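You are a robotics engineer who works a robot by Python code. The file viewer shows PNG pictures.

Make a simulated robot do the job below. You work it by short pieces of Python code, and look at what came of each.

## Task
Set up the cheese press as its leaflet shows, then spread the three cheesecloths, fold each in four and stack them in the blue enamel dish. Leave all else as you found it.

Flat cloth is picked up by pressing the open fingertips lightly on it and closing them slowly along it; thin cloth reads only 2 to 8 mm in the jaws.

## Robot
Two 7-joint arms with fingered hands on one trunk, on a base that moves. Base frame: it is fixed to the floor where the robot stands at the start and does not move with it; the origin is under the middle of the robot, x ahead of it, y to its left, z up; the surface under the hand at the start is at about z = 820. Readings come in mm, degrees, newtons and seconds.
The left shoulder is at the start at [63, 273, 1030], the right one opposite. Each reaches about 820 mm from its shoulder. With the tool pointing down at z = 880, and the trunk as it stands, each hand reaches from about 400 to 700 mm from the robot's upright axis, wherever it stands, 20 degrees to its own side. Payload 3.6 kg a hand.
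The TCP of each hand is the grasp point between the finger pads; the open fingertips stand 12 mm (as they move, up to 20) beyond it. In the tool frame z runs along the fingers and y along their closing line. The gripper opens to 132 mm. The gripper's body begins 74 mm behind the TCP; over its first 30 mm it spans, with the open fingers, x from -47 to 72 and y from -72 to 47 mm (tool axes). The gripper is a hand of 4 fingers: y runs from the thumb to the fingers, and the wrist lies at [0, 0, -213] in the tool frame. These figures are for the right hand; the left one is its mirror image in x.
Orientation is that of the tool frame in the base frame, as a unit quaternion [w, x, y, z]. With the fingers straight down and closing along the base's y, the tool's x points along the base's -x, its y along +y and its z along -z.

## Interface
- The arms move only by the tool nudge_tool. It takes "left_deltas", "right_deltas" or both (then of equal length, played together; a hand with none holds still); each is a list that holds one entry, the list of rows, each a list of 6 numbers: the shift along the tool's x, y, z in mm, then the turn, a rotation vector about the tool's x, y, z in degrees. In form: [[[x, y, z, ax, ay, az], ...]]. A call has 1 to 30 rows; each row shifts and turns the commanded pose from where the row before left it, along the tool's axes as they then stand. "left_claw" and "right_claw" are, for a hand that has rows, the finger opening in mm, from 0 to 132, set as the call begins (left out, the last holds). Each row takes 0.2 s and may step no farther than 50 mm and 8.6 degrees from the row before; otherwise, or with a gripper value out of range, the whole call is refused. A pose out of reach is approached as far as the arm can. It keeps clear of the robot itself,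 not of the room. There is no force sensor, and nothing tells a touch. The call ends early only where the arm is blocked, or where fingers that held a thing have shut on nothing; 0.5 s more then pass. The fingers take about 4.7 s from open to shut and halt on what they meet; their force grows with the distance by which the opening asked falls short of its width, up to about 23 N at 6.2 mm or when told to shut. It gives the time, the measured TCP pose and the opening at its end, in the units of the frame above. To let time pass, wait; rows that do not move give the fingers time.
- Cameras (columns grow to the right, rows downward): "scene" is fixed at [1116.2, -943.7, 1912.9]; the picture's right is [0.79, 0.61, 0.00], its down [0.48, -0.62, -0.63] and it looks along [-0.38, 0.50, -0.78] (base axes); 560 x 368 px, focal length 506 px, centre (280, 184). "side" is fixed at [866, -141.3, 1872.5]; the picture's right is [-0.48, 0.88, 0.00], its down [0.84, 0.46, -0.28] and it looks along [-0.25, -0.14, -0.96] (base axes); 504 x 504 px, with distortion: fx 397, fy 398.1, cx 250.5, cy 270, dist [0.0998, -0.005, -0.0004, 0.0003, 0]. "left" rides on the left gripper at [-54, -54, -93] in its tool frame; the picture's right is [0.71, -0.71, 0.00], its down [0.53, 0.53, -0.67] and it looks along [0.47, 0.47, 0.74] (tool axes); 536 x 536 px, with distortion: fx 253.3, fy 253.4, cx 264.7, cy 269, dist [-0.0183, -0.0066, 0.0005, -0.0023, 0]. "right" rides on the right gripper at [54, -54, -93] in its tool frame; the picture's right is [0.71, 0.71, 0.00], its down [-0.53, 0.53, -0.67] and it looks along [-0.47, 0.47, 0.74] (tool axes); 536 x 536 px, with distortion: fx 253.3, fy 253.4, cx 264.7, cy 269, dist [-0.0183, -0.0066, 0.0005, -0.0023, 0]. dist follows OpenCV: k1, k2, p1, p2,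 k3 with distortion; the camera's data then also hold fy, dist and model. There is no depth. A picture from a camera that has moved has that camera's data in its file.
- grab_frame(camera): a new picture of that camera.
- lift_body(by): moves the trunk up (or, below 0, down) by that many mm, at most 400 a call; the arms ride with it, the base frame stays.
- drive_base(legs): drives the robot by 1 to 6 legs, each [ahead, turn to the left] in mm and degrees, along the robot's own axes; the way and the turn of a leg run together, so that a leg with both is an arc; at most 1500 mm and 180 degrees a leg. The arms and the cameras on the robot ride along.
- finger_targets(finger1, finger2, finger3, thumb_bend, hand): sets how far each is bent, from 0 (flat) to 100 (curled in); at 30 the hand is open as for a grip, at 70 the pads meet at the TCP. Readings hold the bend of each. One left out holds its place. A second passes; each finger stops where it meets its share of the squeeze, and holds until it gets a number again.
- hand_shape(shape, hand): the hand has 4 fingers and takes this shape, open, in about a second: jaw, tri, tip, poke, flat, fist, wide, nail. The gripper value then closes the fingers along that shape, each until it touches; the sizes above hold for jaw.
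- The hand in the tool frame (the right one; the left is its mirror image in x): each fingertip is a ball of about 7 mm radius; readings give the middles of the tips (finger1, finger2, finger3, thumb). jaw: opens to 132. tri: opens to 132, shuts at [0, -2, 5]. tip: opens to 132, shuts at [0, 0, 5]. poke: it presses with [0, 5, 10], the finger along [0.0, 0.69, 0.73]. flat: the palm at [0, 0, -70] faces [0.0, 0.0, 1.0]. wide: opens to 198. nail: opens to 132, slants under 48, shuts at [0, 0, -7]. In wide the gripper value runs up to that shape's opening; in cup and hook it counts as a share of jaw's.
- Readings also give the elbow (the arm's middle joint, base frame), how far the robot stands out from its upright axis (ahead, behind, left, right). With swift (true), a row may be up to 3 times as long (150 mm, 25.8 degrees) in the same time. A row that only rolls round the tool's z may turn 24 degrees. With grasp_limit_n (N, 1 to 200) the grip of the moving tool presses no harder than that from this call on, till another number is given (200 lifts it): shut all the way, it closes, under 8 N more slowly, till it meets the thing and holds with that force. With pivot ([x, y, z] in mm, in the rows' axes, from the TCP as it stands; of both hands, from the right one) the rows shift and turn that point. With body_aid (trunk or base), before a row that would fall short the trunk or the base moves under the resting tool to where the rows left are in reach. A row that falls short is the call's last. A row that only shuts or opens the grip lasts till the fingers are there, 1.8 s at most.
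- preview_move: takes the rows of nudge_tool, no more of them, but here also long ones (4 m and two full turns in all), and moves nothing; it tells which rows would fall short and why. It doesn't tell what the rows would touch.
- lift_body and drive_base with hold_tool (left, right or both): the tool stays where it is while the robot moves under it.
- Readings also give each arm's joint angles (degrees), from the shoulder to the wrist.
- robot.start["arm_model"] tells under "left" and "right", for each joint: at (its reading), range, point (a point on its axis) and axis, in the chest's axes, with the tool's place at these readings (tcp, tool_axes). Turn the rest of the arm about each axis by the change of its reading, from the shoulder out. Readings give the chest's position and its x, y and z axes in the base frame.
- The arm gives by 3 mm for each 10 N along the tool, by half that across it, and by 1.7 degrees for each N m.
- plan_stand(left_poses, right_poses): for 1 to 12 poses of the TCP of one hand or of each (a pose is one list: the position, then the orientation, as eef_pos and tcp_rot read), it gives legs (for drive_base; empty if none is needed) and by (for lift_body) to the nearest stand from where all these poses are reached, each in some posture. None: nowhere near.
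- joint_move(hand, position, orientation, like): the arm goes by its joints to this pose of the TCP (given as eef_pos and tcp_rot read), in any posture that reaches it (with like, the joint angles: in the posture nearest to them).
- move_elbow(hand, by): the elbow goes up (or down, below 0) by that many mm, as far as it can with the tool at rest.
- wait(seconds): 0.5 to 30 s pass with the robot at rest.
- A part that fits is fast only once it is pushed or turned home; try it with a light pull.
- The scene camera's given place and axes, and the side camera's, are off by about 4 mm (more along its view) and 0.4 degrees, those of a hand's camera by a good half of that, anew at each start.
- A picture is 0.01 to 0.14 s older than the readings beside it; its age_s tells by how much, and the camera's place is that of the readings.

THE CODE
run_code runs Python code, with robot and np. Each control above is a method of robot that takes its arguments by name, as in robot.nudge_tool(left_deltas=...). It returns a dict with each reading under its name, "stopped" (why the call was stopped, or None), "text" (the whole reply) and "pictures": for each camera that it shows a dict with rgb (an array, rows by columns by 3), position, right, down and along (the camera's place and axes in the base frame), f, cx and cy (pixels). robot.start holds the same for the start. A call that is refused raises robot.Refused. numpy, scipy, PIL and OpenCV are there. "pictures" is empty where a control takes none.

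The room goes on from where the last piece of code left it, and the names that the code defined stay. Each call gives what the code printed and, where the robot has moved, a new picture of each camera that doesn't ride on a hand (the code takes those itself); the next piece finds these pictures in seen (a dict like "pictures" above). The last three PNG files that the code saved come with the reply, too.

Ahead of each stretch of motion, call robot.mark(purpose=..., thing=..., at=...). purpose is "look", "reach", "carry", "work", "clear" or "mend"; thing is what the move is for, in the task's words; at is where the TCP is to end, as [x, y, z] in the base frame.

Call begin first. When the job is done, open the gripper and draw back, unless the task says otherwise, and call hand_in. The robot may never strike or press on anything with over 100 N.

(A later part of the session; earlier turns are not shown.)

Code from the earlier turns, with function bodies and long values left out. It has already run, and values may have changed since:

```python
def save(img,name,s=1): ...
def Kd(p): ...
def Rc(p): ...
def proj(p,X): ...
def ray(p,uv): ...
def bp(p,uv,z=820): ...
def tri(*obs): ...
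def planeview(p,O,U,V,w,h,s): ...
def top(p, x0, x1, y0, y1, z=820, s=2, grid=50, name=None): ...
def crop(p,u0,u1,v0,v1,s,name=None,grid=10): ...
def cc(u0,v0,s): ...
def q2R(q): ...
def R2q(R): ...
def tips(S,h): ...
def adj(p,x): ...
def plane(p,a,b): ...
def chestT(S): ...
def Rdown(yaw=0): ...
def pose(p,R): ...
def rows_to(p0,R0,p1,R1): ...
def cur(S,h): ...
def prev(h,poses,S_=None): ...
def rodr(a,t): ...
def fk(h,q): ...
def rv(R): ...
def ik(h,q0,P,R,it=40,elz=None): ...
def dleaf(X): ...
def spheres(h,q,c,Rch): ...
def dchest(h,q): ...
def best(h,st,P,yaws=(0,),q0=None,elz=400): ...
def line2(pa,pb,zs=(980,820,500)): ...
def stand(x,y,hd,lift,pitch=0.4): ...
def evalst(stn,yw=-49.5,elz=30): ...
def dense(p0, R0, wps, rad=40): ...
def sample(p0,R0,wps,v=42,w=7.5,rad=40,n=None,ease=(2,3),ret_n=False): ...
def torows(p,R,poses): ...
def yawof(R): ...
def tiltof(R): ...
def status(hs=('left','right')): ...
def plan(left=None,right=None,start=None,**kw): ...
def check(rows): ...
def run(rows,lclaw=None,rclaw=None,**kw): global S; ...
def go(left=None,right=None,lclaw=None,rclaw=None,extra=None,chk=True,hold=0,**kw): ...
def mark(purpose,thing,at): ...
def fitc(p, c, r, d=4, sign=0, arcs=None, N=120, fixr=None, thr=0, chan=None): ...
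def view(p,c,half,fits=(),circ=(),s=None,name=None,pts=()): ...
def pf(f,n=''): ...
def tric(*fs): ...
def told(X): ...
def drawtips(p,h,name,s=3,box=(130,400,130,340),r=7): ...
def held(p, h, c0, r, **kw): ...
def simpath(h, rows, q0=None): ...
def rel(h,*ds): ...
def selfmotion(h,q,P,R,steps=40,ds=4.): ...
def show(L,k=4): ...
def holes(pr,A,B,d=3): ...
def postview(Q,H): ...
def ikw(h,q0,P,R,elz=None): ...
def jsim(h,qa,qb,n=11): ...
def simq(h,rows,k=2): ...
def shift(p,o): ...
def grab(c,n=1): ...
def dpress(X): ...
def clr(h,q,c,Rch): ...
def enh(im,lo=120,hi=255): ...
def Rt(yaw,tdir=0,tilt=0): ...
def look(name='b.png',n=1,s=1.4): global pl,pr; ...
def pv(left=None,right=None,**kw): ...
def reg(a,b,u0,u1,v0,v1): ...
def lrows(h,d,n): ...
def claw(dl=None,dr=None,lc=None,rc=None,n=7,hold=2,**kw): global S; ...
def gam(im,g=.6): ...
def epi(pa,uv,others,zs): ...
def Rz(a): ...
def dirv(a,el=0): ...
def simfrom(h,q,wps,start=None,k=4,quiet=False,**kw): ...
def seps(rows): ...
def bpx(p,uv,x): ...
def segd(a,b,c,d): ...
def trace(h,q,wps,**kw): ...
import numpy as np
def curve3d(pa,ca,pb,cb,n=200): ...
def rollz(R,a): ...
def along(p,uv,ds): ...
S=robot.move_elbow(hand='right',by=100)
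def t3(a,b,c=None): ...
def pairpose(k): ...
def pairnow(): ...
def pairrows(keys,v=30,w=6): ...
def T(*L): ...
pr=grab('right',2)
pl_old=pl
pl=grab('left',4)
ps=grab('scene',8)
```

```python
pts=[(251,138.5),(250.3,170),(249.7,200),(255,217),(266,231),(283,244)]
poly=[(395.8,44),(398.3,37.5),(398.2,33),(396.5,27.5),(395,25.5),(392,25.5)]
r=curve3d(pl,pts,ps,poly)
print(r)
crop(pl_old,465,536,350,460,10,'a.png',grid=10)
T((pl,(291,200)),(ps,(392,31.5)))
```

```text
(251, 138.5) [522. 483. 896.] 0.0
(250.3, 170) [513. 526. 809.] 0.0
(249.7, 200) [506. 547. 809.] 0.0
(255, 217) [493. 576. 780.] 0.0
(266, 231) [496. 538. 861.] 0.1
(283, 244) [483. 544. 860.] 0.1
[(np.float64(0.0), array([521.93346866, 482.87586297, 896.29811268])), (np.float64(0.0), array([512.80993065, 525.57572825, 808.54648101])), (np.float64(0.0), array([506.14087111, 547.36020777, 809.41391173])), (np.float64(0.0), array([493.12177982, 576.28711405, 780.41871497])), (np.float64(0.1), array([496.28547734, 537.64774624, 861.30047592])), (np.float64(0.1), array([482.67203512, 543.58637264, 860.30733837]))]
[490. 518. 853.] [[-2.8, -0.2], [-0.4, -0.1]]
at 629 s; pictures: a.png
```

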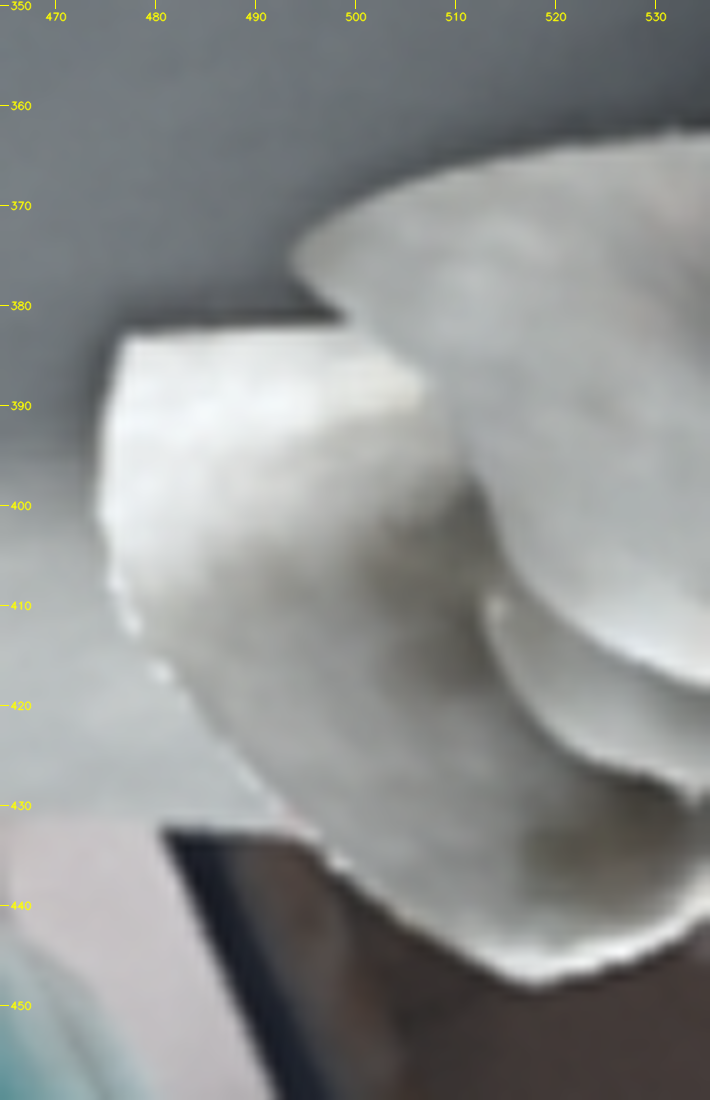

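```python
poly=[(476.5,383),(474.5,398),(476,409),(481,417),(490,428),(498,436),(508,443.5),(517,447.5),(527,446),(535,441)]
r=curve3d(pl,pts,pl_old,poly)
T((pl,(251,138.5)),(pl_old,(476.5,383)))
print(np.round(tips(S,'left'),1))
for X in ([492,520,845],[494,522,850],[498,516,840]): print(X,np.round(proj(pl,np.array(X,float))),np.round(proj(pl_old,np.array(X,float))))
```

```text
(251, 138.5) [521. 487. 880.] 0.0
(250.3, 170) [514. 518. 830.] 0.0
(249.7, 200) [509. 531. 842.] 0.5
(255, 217) [502. 544. 838.] 1.0
(266, 231) [495. 541. 856.] 0.0
(283, 244) [484. 541. 864.] 0.0
[519. 501. 827.] [[0.8, -0.3], [-0.6, 0.2]]
[[585.9 490.2 906.2]
 [506.6 545.6 891. ]
 [412.3 570.3 904.9]
 [491.8 513.5 891.8]]
[492, 520, 845] [283. 195.] [508. 415.]
[494, 522, 850] [279. 201.] [508. 422.]
[498, 516, 840] [276. 183.] [501. 407.]
at 629 s; pictures: none, as the robot has not moved
```

```python
mark('mend','white cheesecloth corner',[501,534,842])
go(left=[([511,532,868],Rdown(-25),8),([510,531,843],Rdown(-25),5),([500,534,842],Rdown(-25))],lclaw=19,v=14)
pl1=grab('left',2)
claw(dl=[0,0,0],lc=0,n=1,hold=0)
pl=grab('left',2)
save(np.hstack([crop(pl1,150,400,130,380,3),crop(pl,150,400,130,380,3)]),'b.png')
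```

```text
left [499.5 534.6 842.2] yaw -24.8 tilt [-0.3  0.3] open 19.2 q [  93   61 -126  111  -94   42  -42] elb [ 418  707 1274] leafclr 303
t 631.0 base [71.0, 286.3, -7.8] chest [74.7, 283.2, 1201.6] stopped None
left [499.6 534.5 842.5] yaw -24.8 tilt [-0.3  0.3] open 0.0 q [  93   61 -126  111  -94   42  -42] elb [ 418  707 1274] leafclr 303
t 632.9 base [71.0, 286.3, -7.8] chest [74.7, 283.2, 1201.6] stopped None
at 633 s; pictures: scene, side, b.png
```

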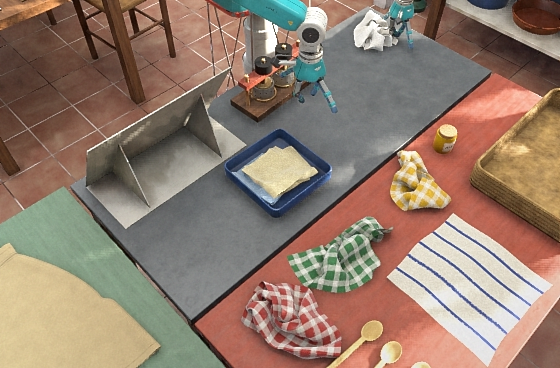

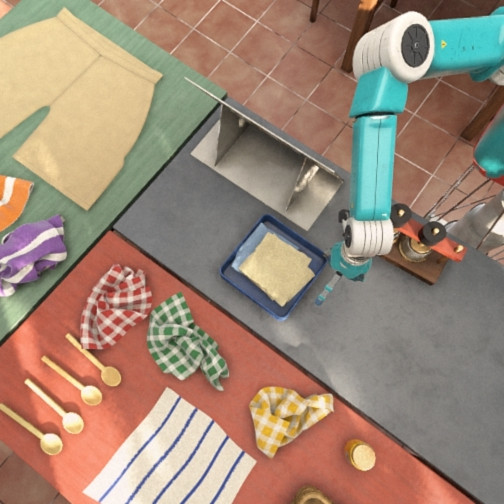

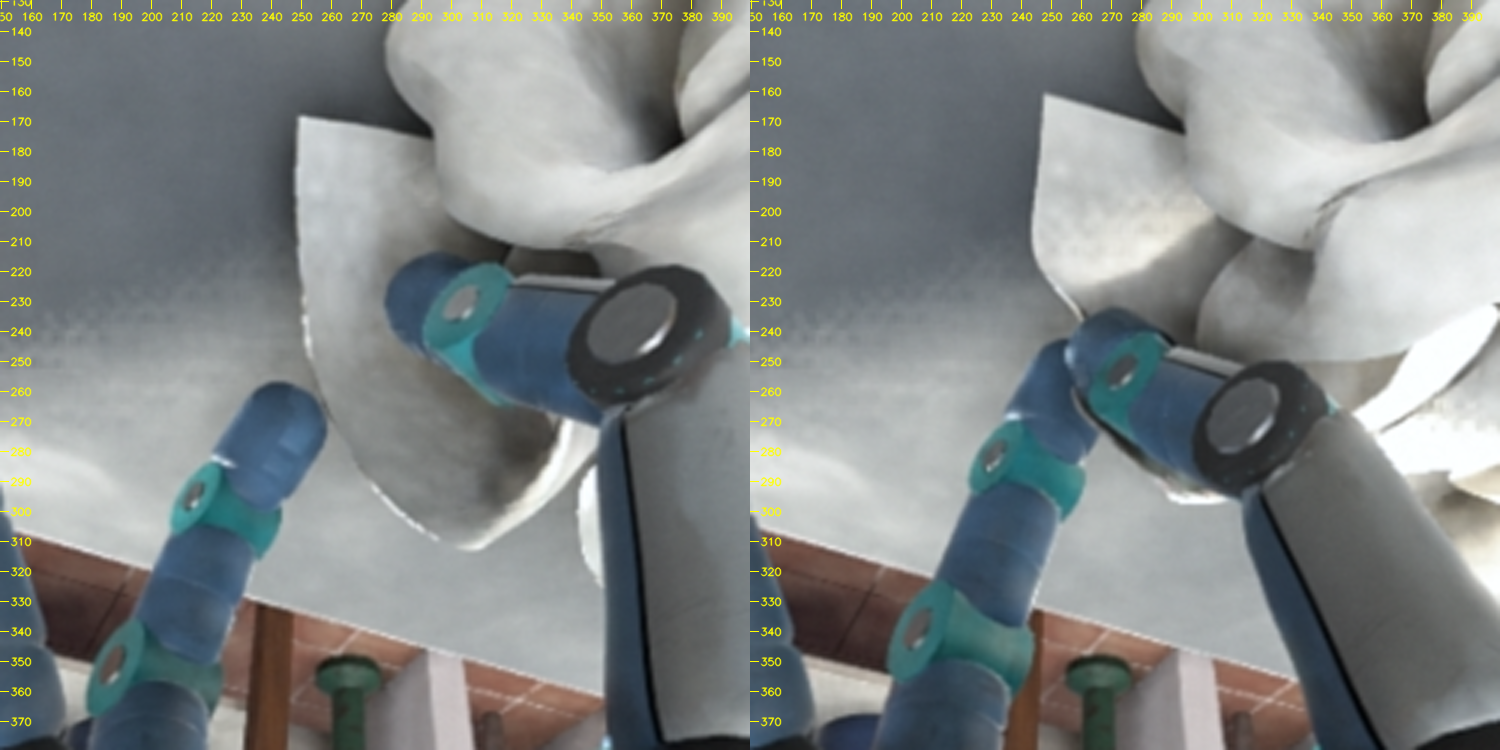

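```python
wps=[([520,528,858],Rdown(-35),10),([675,480,858],Rt(-72,10,8),70),([700,350,856],Rt(-98,-10,14))]
print(simfrom('left',S['left_joint angles'],wps,quiet=True))
mark('work','white cheesecloth, spreading',[700,350,856])
go(left=wps,v=22)
pl=grab('left',3); ps=grab('scene',8)
save(pl['rgb'],'b.png',1.8)
top(ps,300,800,250,680,z=823,s=2.2,name='a.png')
```

```text
(array([  87.28048855,   25.32845332, -109.13704106,   55.78364902,
        -79.76341351,   49.46236279, -131.98600401]), 252, 0)
left [700.  349.2 856.3] yaw -98.1 tilt [13.7 -2.9] open 0.0 q [  87   26 -108   57  -81   50 -132] elb [ 463  538 1198] leafclr 252
t 636.7 base [71.0, 286.3, -7.8] chest [74.8, 283.1, 1201.7] stopped None
at 637 s; pictures: scene, side, b.png, a.png
```

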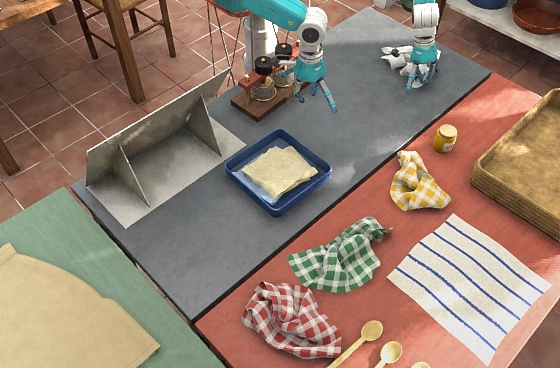

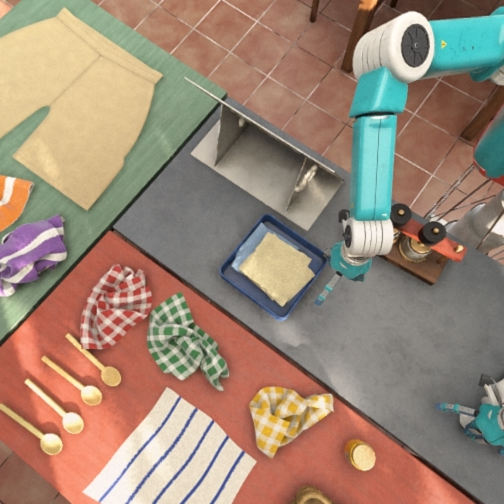

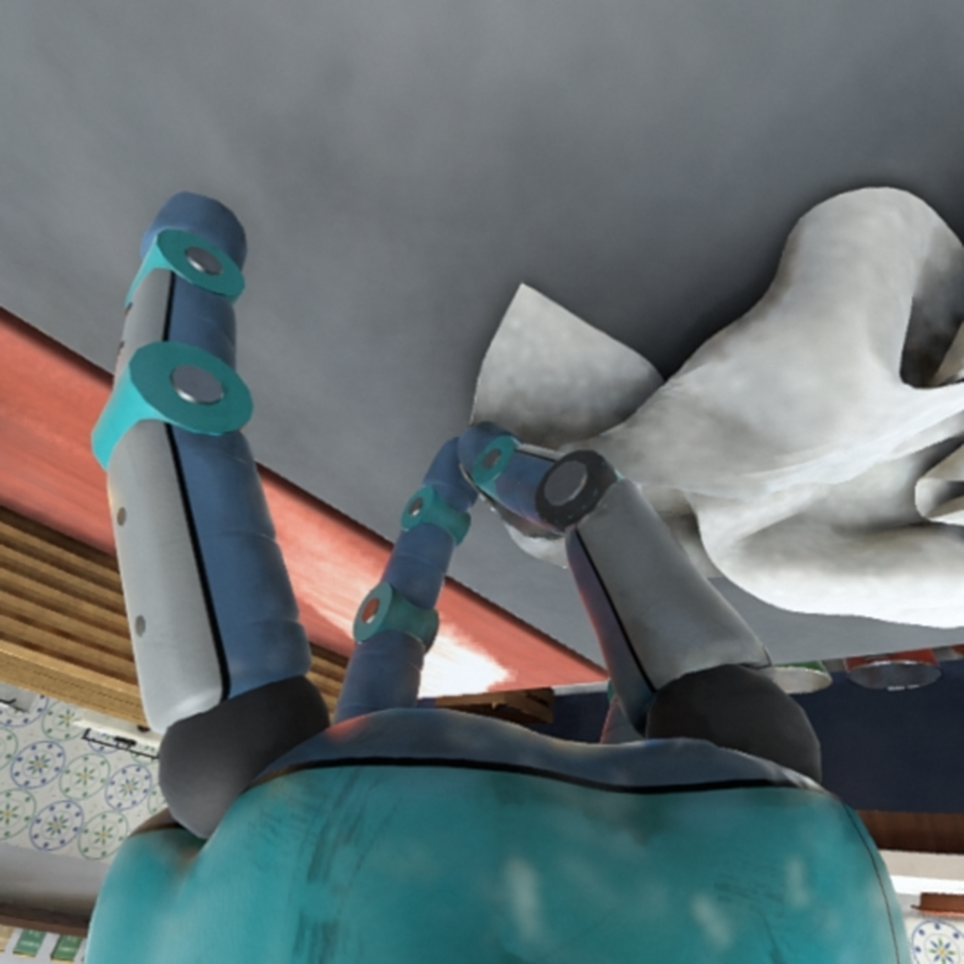

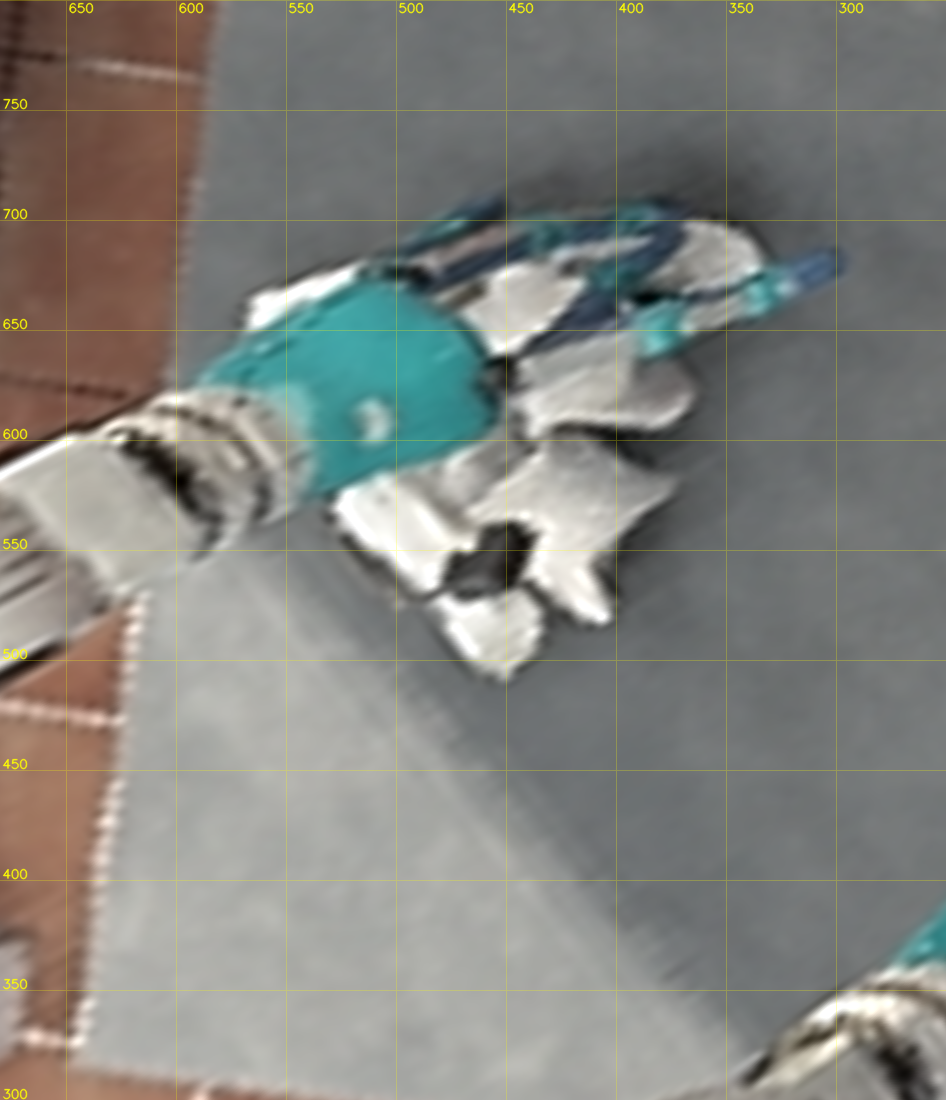

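```python
wps=[([680,240,858],Rt(-115,-25,20),60),([590,110,858],Rt(-135,-45,22))]
print(simfrom('left',S['left_joint angles'],wps,k=3))
rows=pv(left=wps,v=24)
if check(rows)[0]:
    mark('work','white cheesecloth, spreading',[590,110,858])
    run(rows);status(['left'])
    look(n=3); ps=grab('scene',8); pd=grab('side',6)
    top(ps,400,800,60,480,z=828,s=2.4,name='a.png')
    top(pd,400,800,60,480,z=828,s=2.4,name='c.png')
```

```text
[697 334 857] [  87   24 -108   56  -82   49 -132] [ 462  529 1196] 242 0
[669 230 858] [  89   14 -107   54  -86   45 -136] [ 452  471 1189] 174 0
[609 137 858] [  90    4 -106   52  -87   44 -142] [ 433  421 1182] 108 0
[590 110 858] [  90    0 -105   50  -87   44 -145] [ 424  404 1178] 90 0
(array([  90.41731942,    0.49193598, -104.65184863,   50.13073885,
        -86.9612856 ,   44.0124097 , -145.30426558]), 90, 0)
14 every row is in reach
left [590.2 110.4 857.2] yaw -135.1 tilt [ 15.9 -15.9] open 0.0 q [  91    0 -105   50  -86   44 -145] elb [ 423  404 1181] leafclr 89
t 640.0 base [71.0, 286.3, -7.8] chest [74.7, 283.3, 1202.5] stopped None
at 640 s; pictures: scene, side, b.png, a.png, c.png
```

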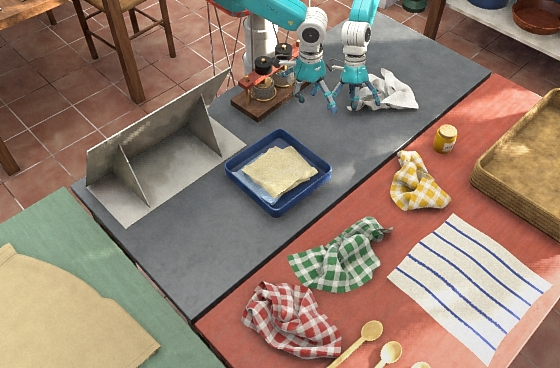

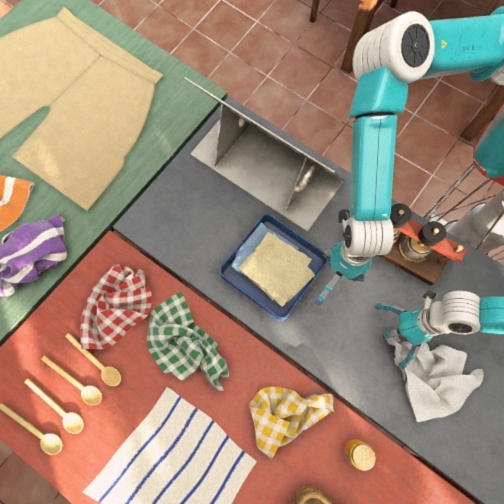

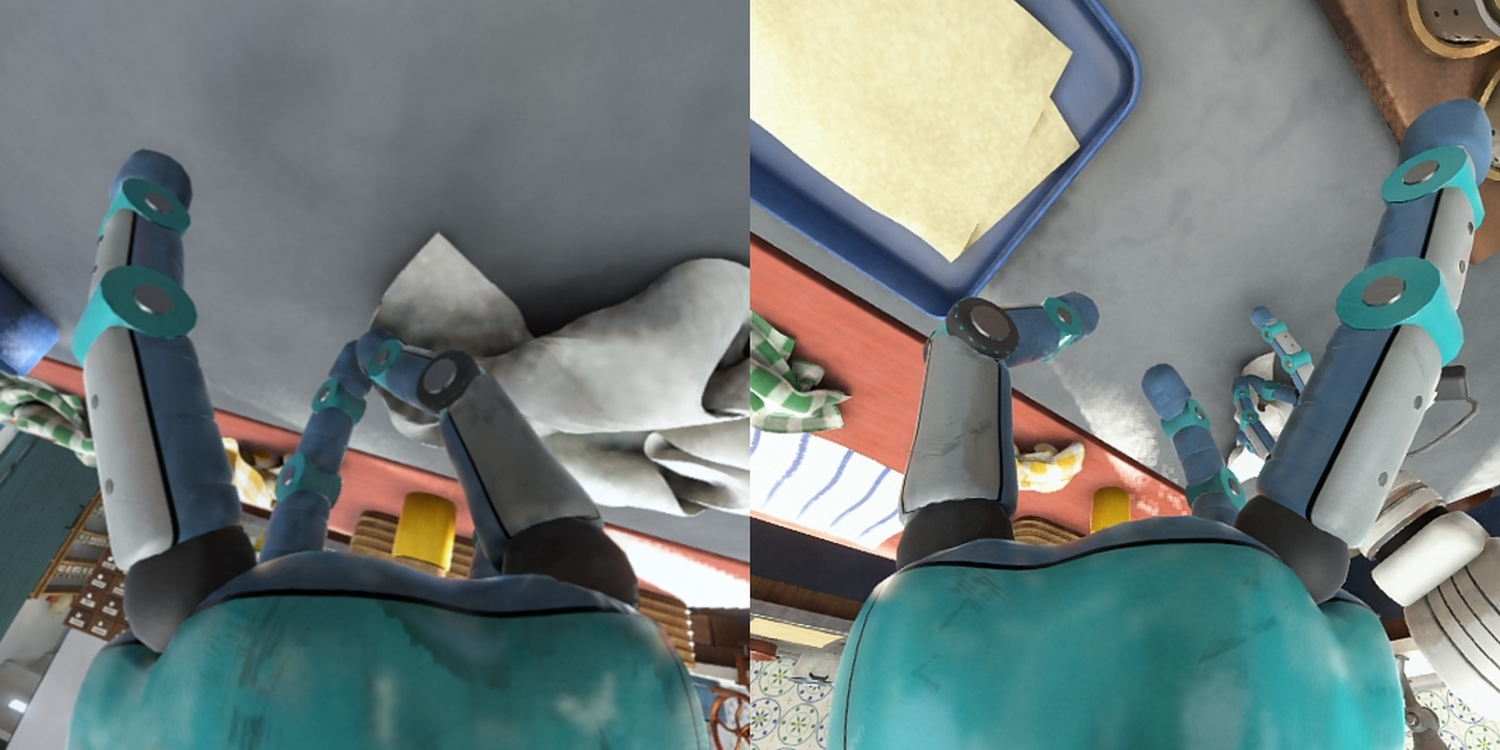

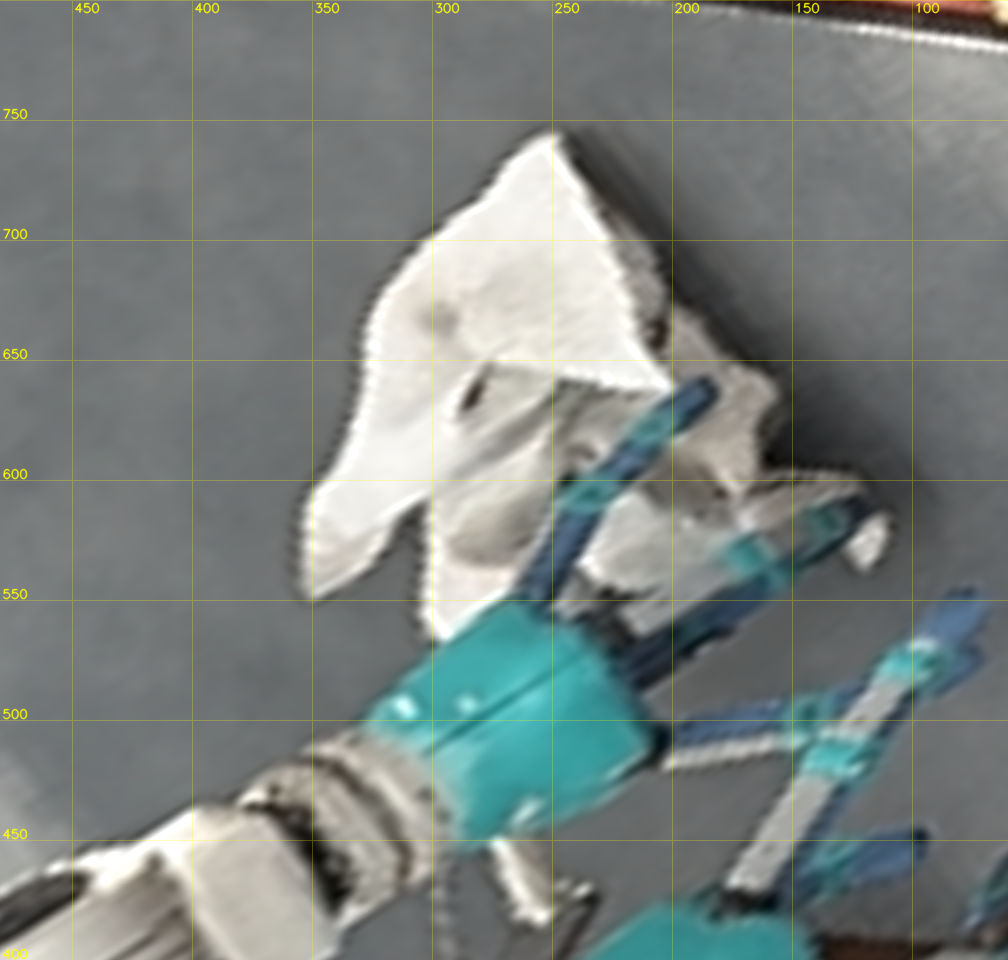

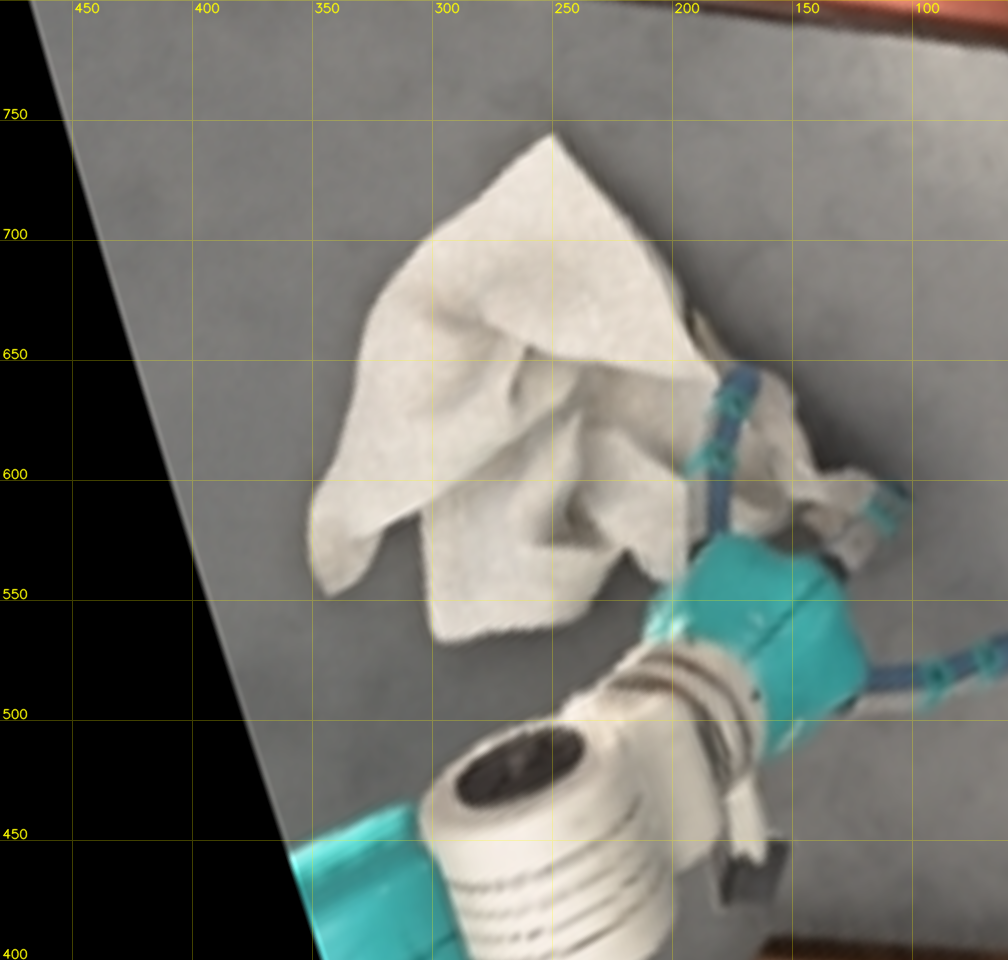

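```python
mark('clear','white cheesecloth',[560,280,990])
go(left=[([587,100,846],Rt(-135,-45,22))],v=10)
claw(dl=[0,0,0],lc=30,n=1,hold=0)
mark('reach','white cheesecloth corners',[555,280,990])
go(left=[([577,115,920],Rt(-130,-45,18),30),([555,280,990],Rdown(-95))],right=[([548,-70,998],Rdown(-8),10),([560,65,935],Rdown(0))],v=30)
look(n=4); ps=grab('scene',8); pd=grab('side',6)
top(pl,480,780,80,380,z=835,s=3.4,name='a.png')
top(pr,480,780,80,380,z=835,s=3.4,name='c.png')
```

```text
left [585.7  99.6 846.2] yaw -135.1 tilt [ 15.7 -15.8] open 0.0 q [  89   -3 -105   46  -86   44 -147] elb [ 414  392 1168] leafclr 86
t 641.0 base [71.0, 286.3, -7.8] chest [74.6, 283.0, 1202.5] stopped None
left [586.3 100.4 845.8] yaw -135.1 tilt [ 15.7 -15.8] open 31.0 q [  89   -3 -105   46  -86   44 -147] elb [ 415  392 1168] leafclr 86
t 642.1 base [71.0, 286.3, -7.8] chest [74.6, 283.1, 1202.5] stopped None
left [554.3 279.5 990. ] yaw -94.9 tilt [-0.  -0.2] open 30.7 q [ 105   31 -102   84  -68   67 -111] elb [ 452  532 1307] leafclr 151
right [559.9  65.6 935.4] yaw 0.0 tilt [-0.1  0.3] open 27.8 q [ 102   36 -115   82  116  -57  -45] elb [ 366  -93 1297] leafclr 118
t 644.9 base [71.0, 286.3, -7.8] chest [74.7, 283.0, 1202.6] stopped None
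at 645 s; pictures: scene, side, b.png, a.png, c.png
```

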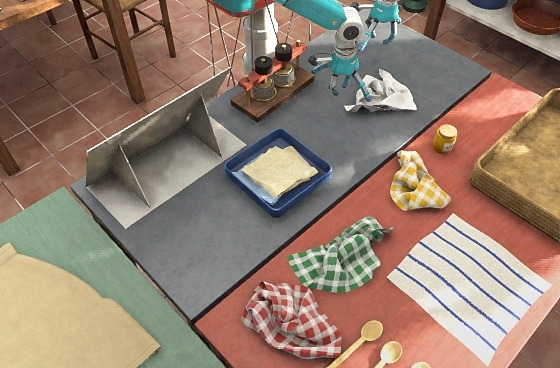

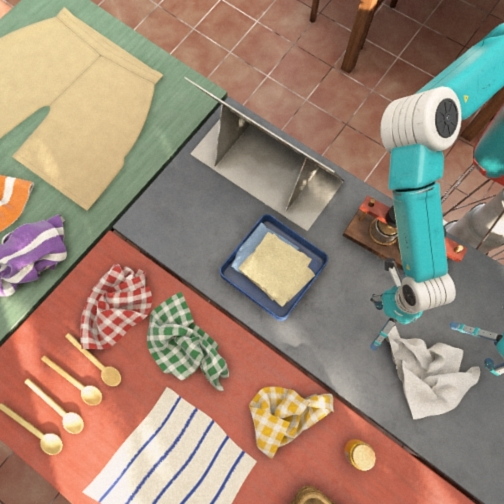

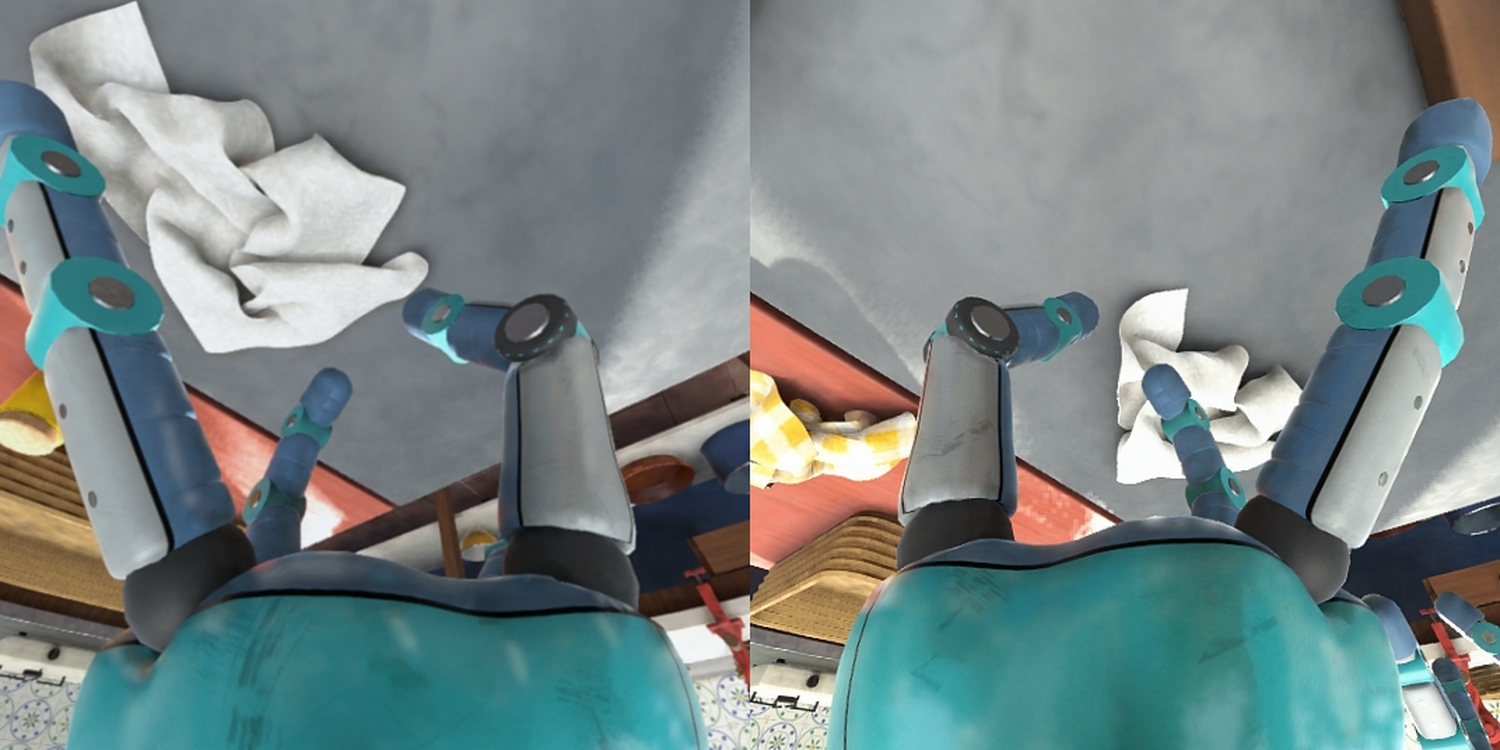

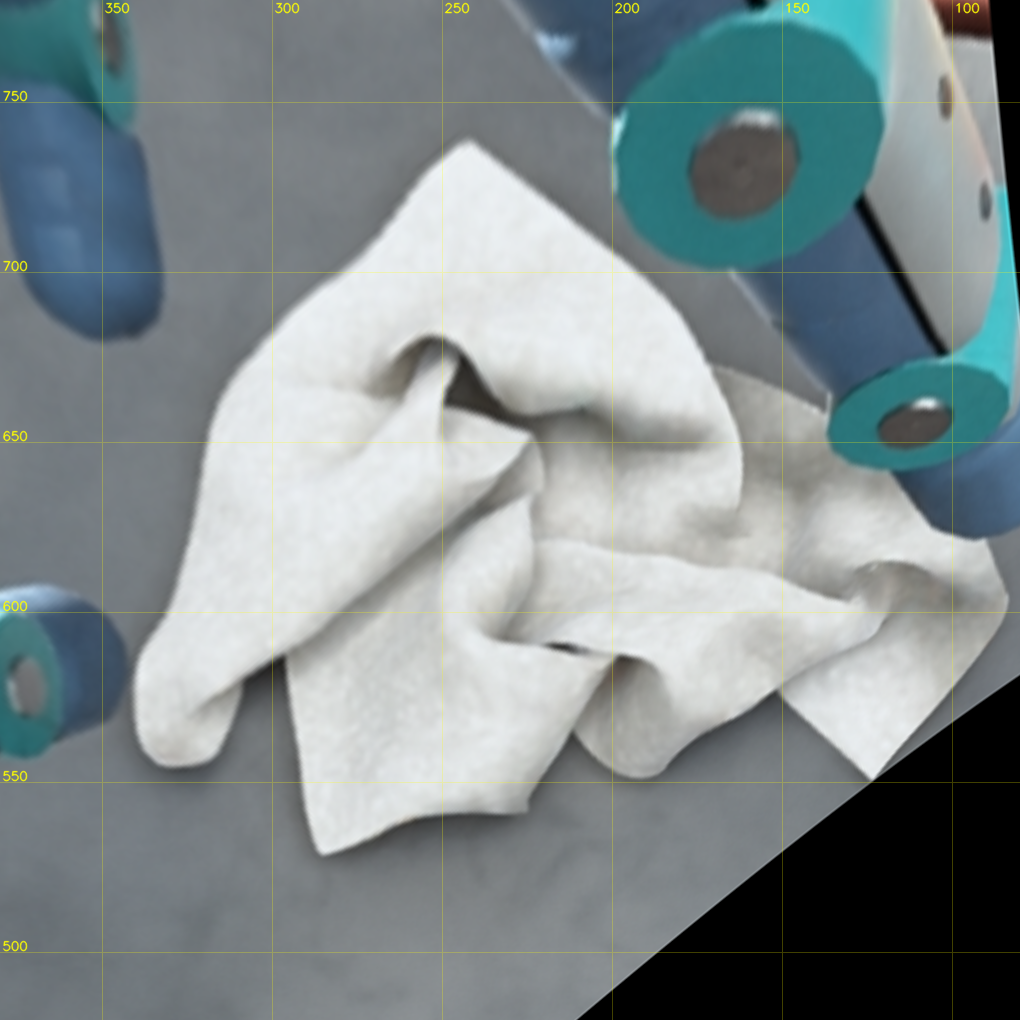

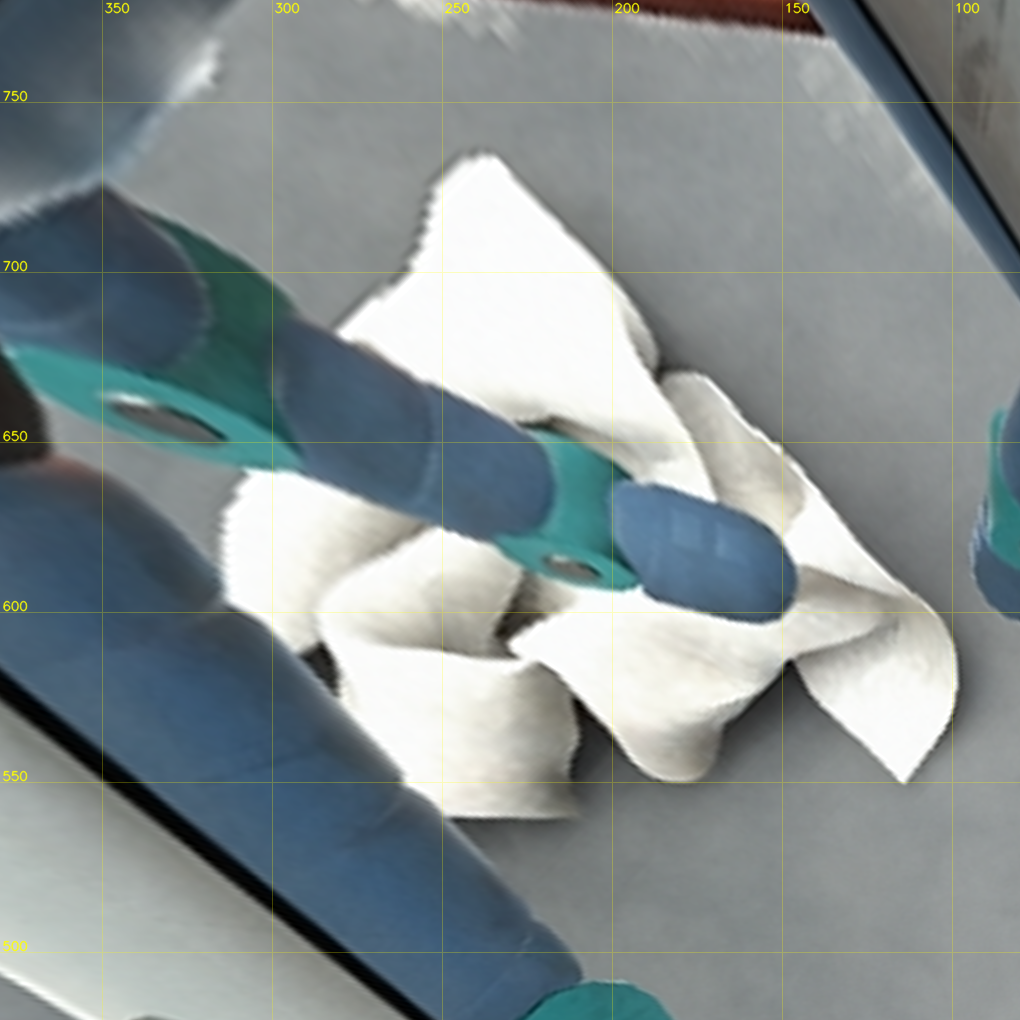

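```python
save(np.hstack([crop(pl,10,170,0,160,4.5),crop(pr,240,400,180,340,4.5)]),'a.png')
save(np.hstack([crop(pl,170,330,70,230,4.5),crop(pd,420,500,320,400,9)]),'b.png')
save(np.hstack([crop(ps,335,425,55,125,9),crop(pd,370,440,310,380,9)]),'c.png')
```

```text
at 645 s; pictures: a.png, b.png, c.png
```

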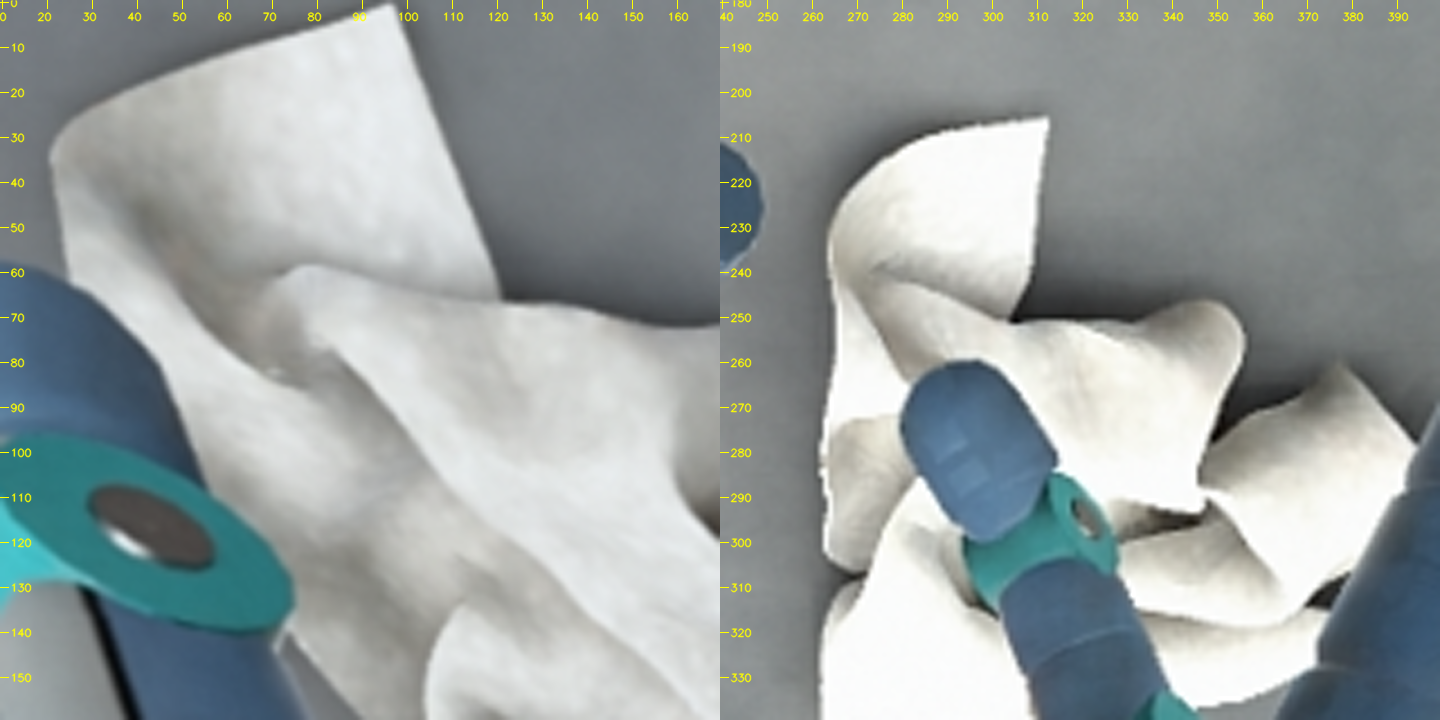

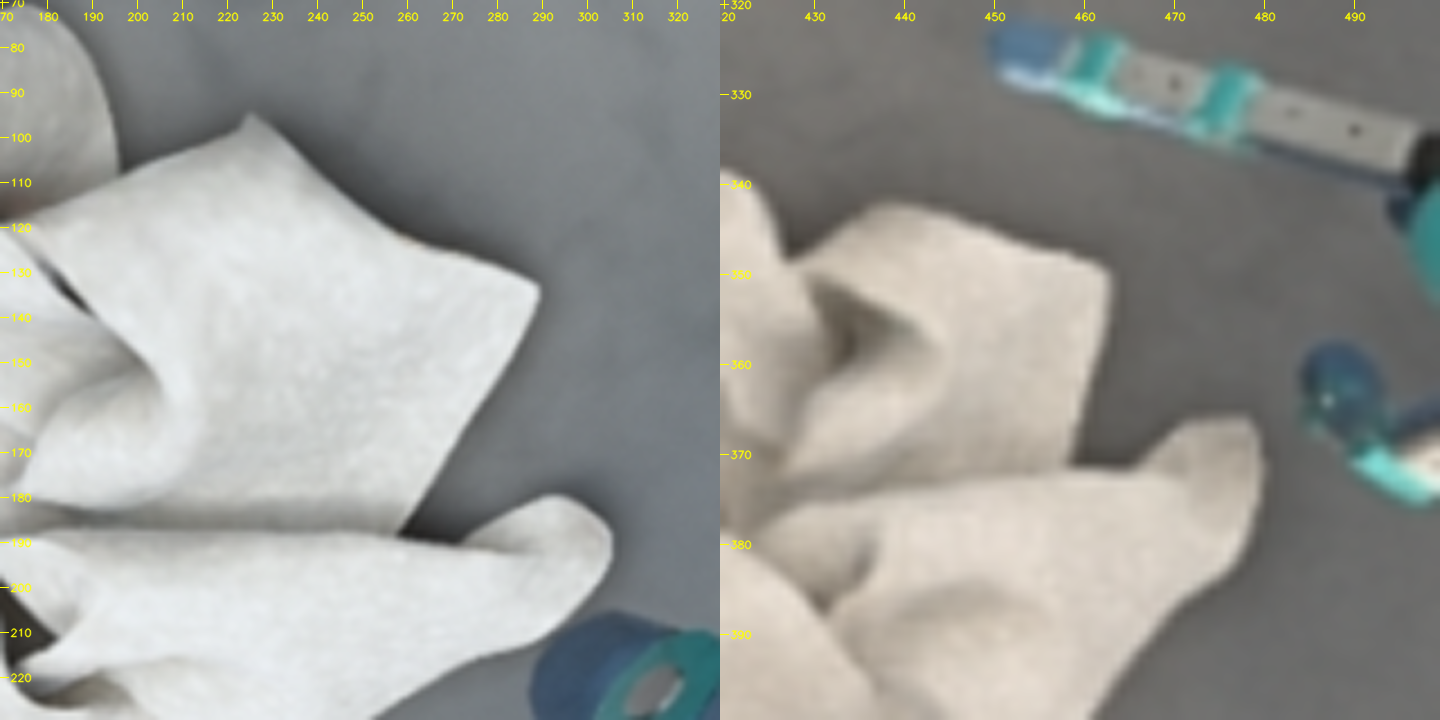

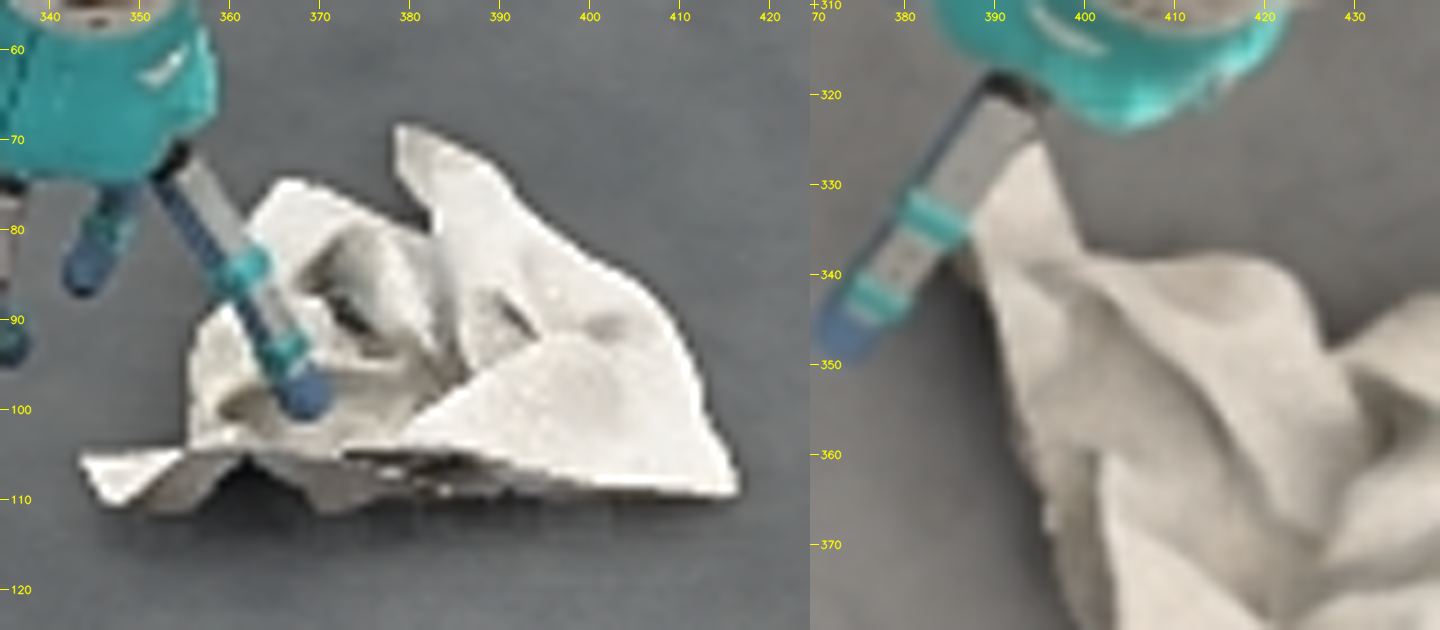

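```python
pl=grab('left',12); pr=grab('right',12)
def enh(im):
    g=im.astype(float).mean(2);g=np.clip((g-np.percentile(g,2))/(np.percentile(g,99.5)-np.percentile(g,2)),0,1)**2.2;return np.dstack([g*255]*3).astype(np.uint8)
a=crop(pl,195,315,85,205,9,grid=10);save(a,'a.png')
save(enh(crop(pl,20,320,0,260,3.8,grid=0)),'b.png')
T((pl,(289.5,134)),(pd,(463,350)))
T((pl,(289.5,134)),(ps,(366,74.5)))
T((pl,(225,94.5)),(pr,(377,259.5)))
T((pl,(96.5,0.3)),(pr,(312.3,205.5)))
T((pl,(96.5,0.3)),(ps,(343.3,105)))
T((pl,(258,121)),(pd,(452,346)))
T((pl,(293,179.5)),(pd,(476,366)))
r=curve3d(pl,[(70,8),(45,17.5),(27,26),(21,36),(25,60)],pr,[(312,205.5),(290,208.5),(278,213),(268,221),(263.5,232),(264.5,250),(264,272),(261.5,290),(263,302)])
r=curve3d(pl,[(105,23),(113,45),(120.5,66)],pr,[(312,205.5),(310,225),(308.5,241),(304,250)])
```

```text
[530. 288. 828.] [[0.4, 0.9], [-0.3, -0.2]]
[530. 288. 828.] [[-0.1, 0.8], [-0.2, 0.1]]
[543. 224. 820.] [[0.5, -0.8], [-0.5, 0.4]]
[552. 119. 825.] [[0.4, -0.8], [-0.5, 0.5]]
[553. 119. 826.] [[0.0, 0.1], [0.0, 0.0]]
[538. 257. 841.] [[0.1, 0.3], [-0.1, -0.1]]
[556. 319. 842.] [[2.1, 3.0], [-1.6, -0.9]]
(70, 8) [568. 106. 827.] 0.0
(45, 17.5) [582.  97. 837.] 0.0
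(27, 26) [590.  95. 851.] 0.1
(21, 36) [594. 100. 861.] 0.0
(25, 60) [603. 109. 869.] 0.1
(105, 23) [561. 129. 826.] 0.1
(113, 45) [571. 139. 826.] 0.0
(120.5, 66) [580. 148. 826.] 0.0
at 645 s; pictures: a.png, b.png
```

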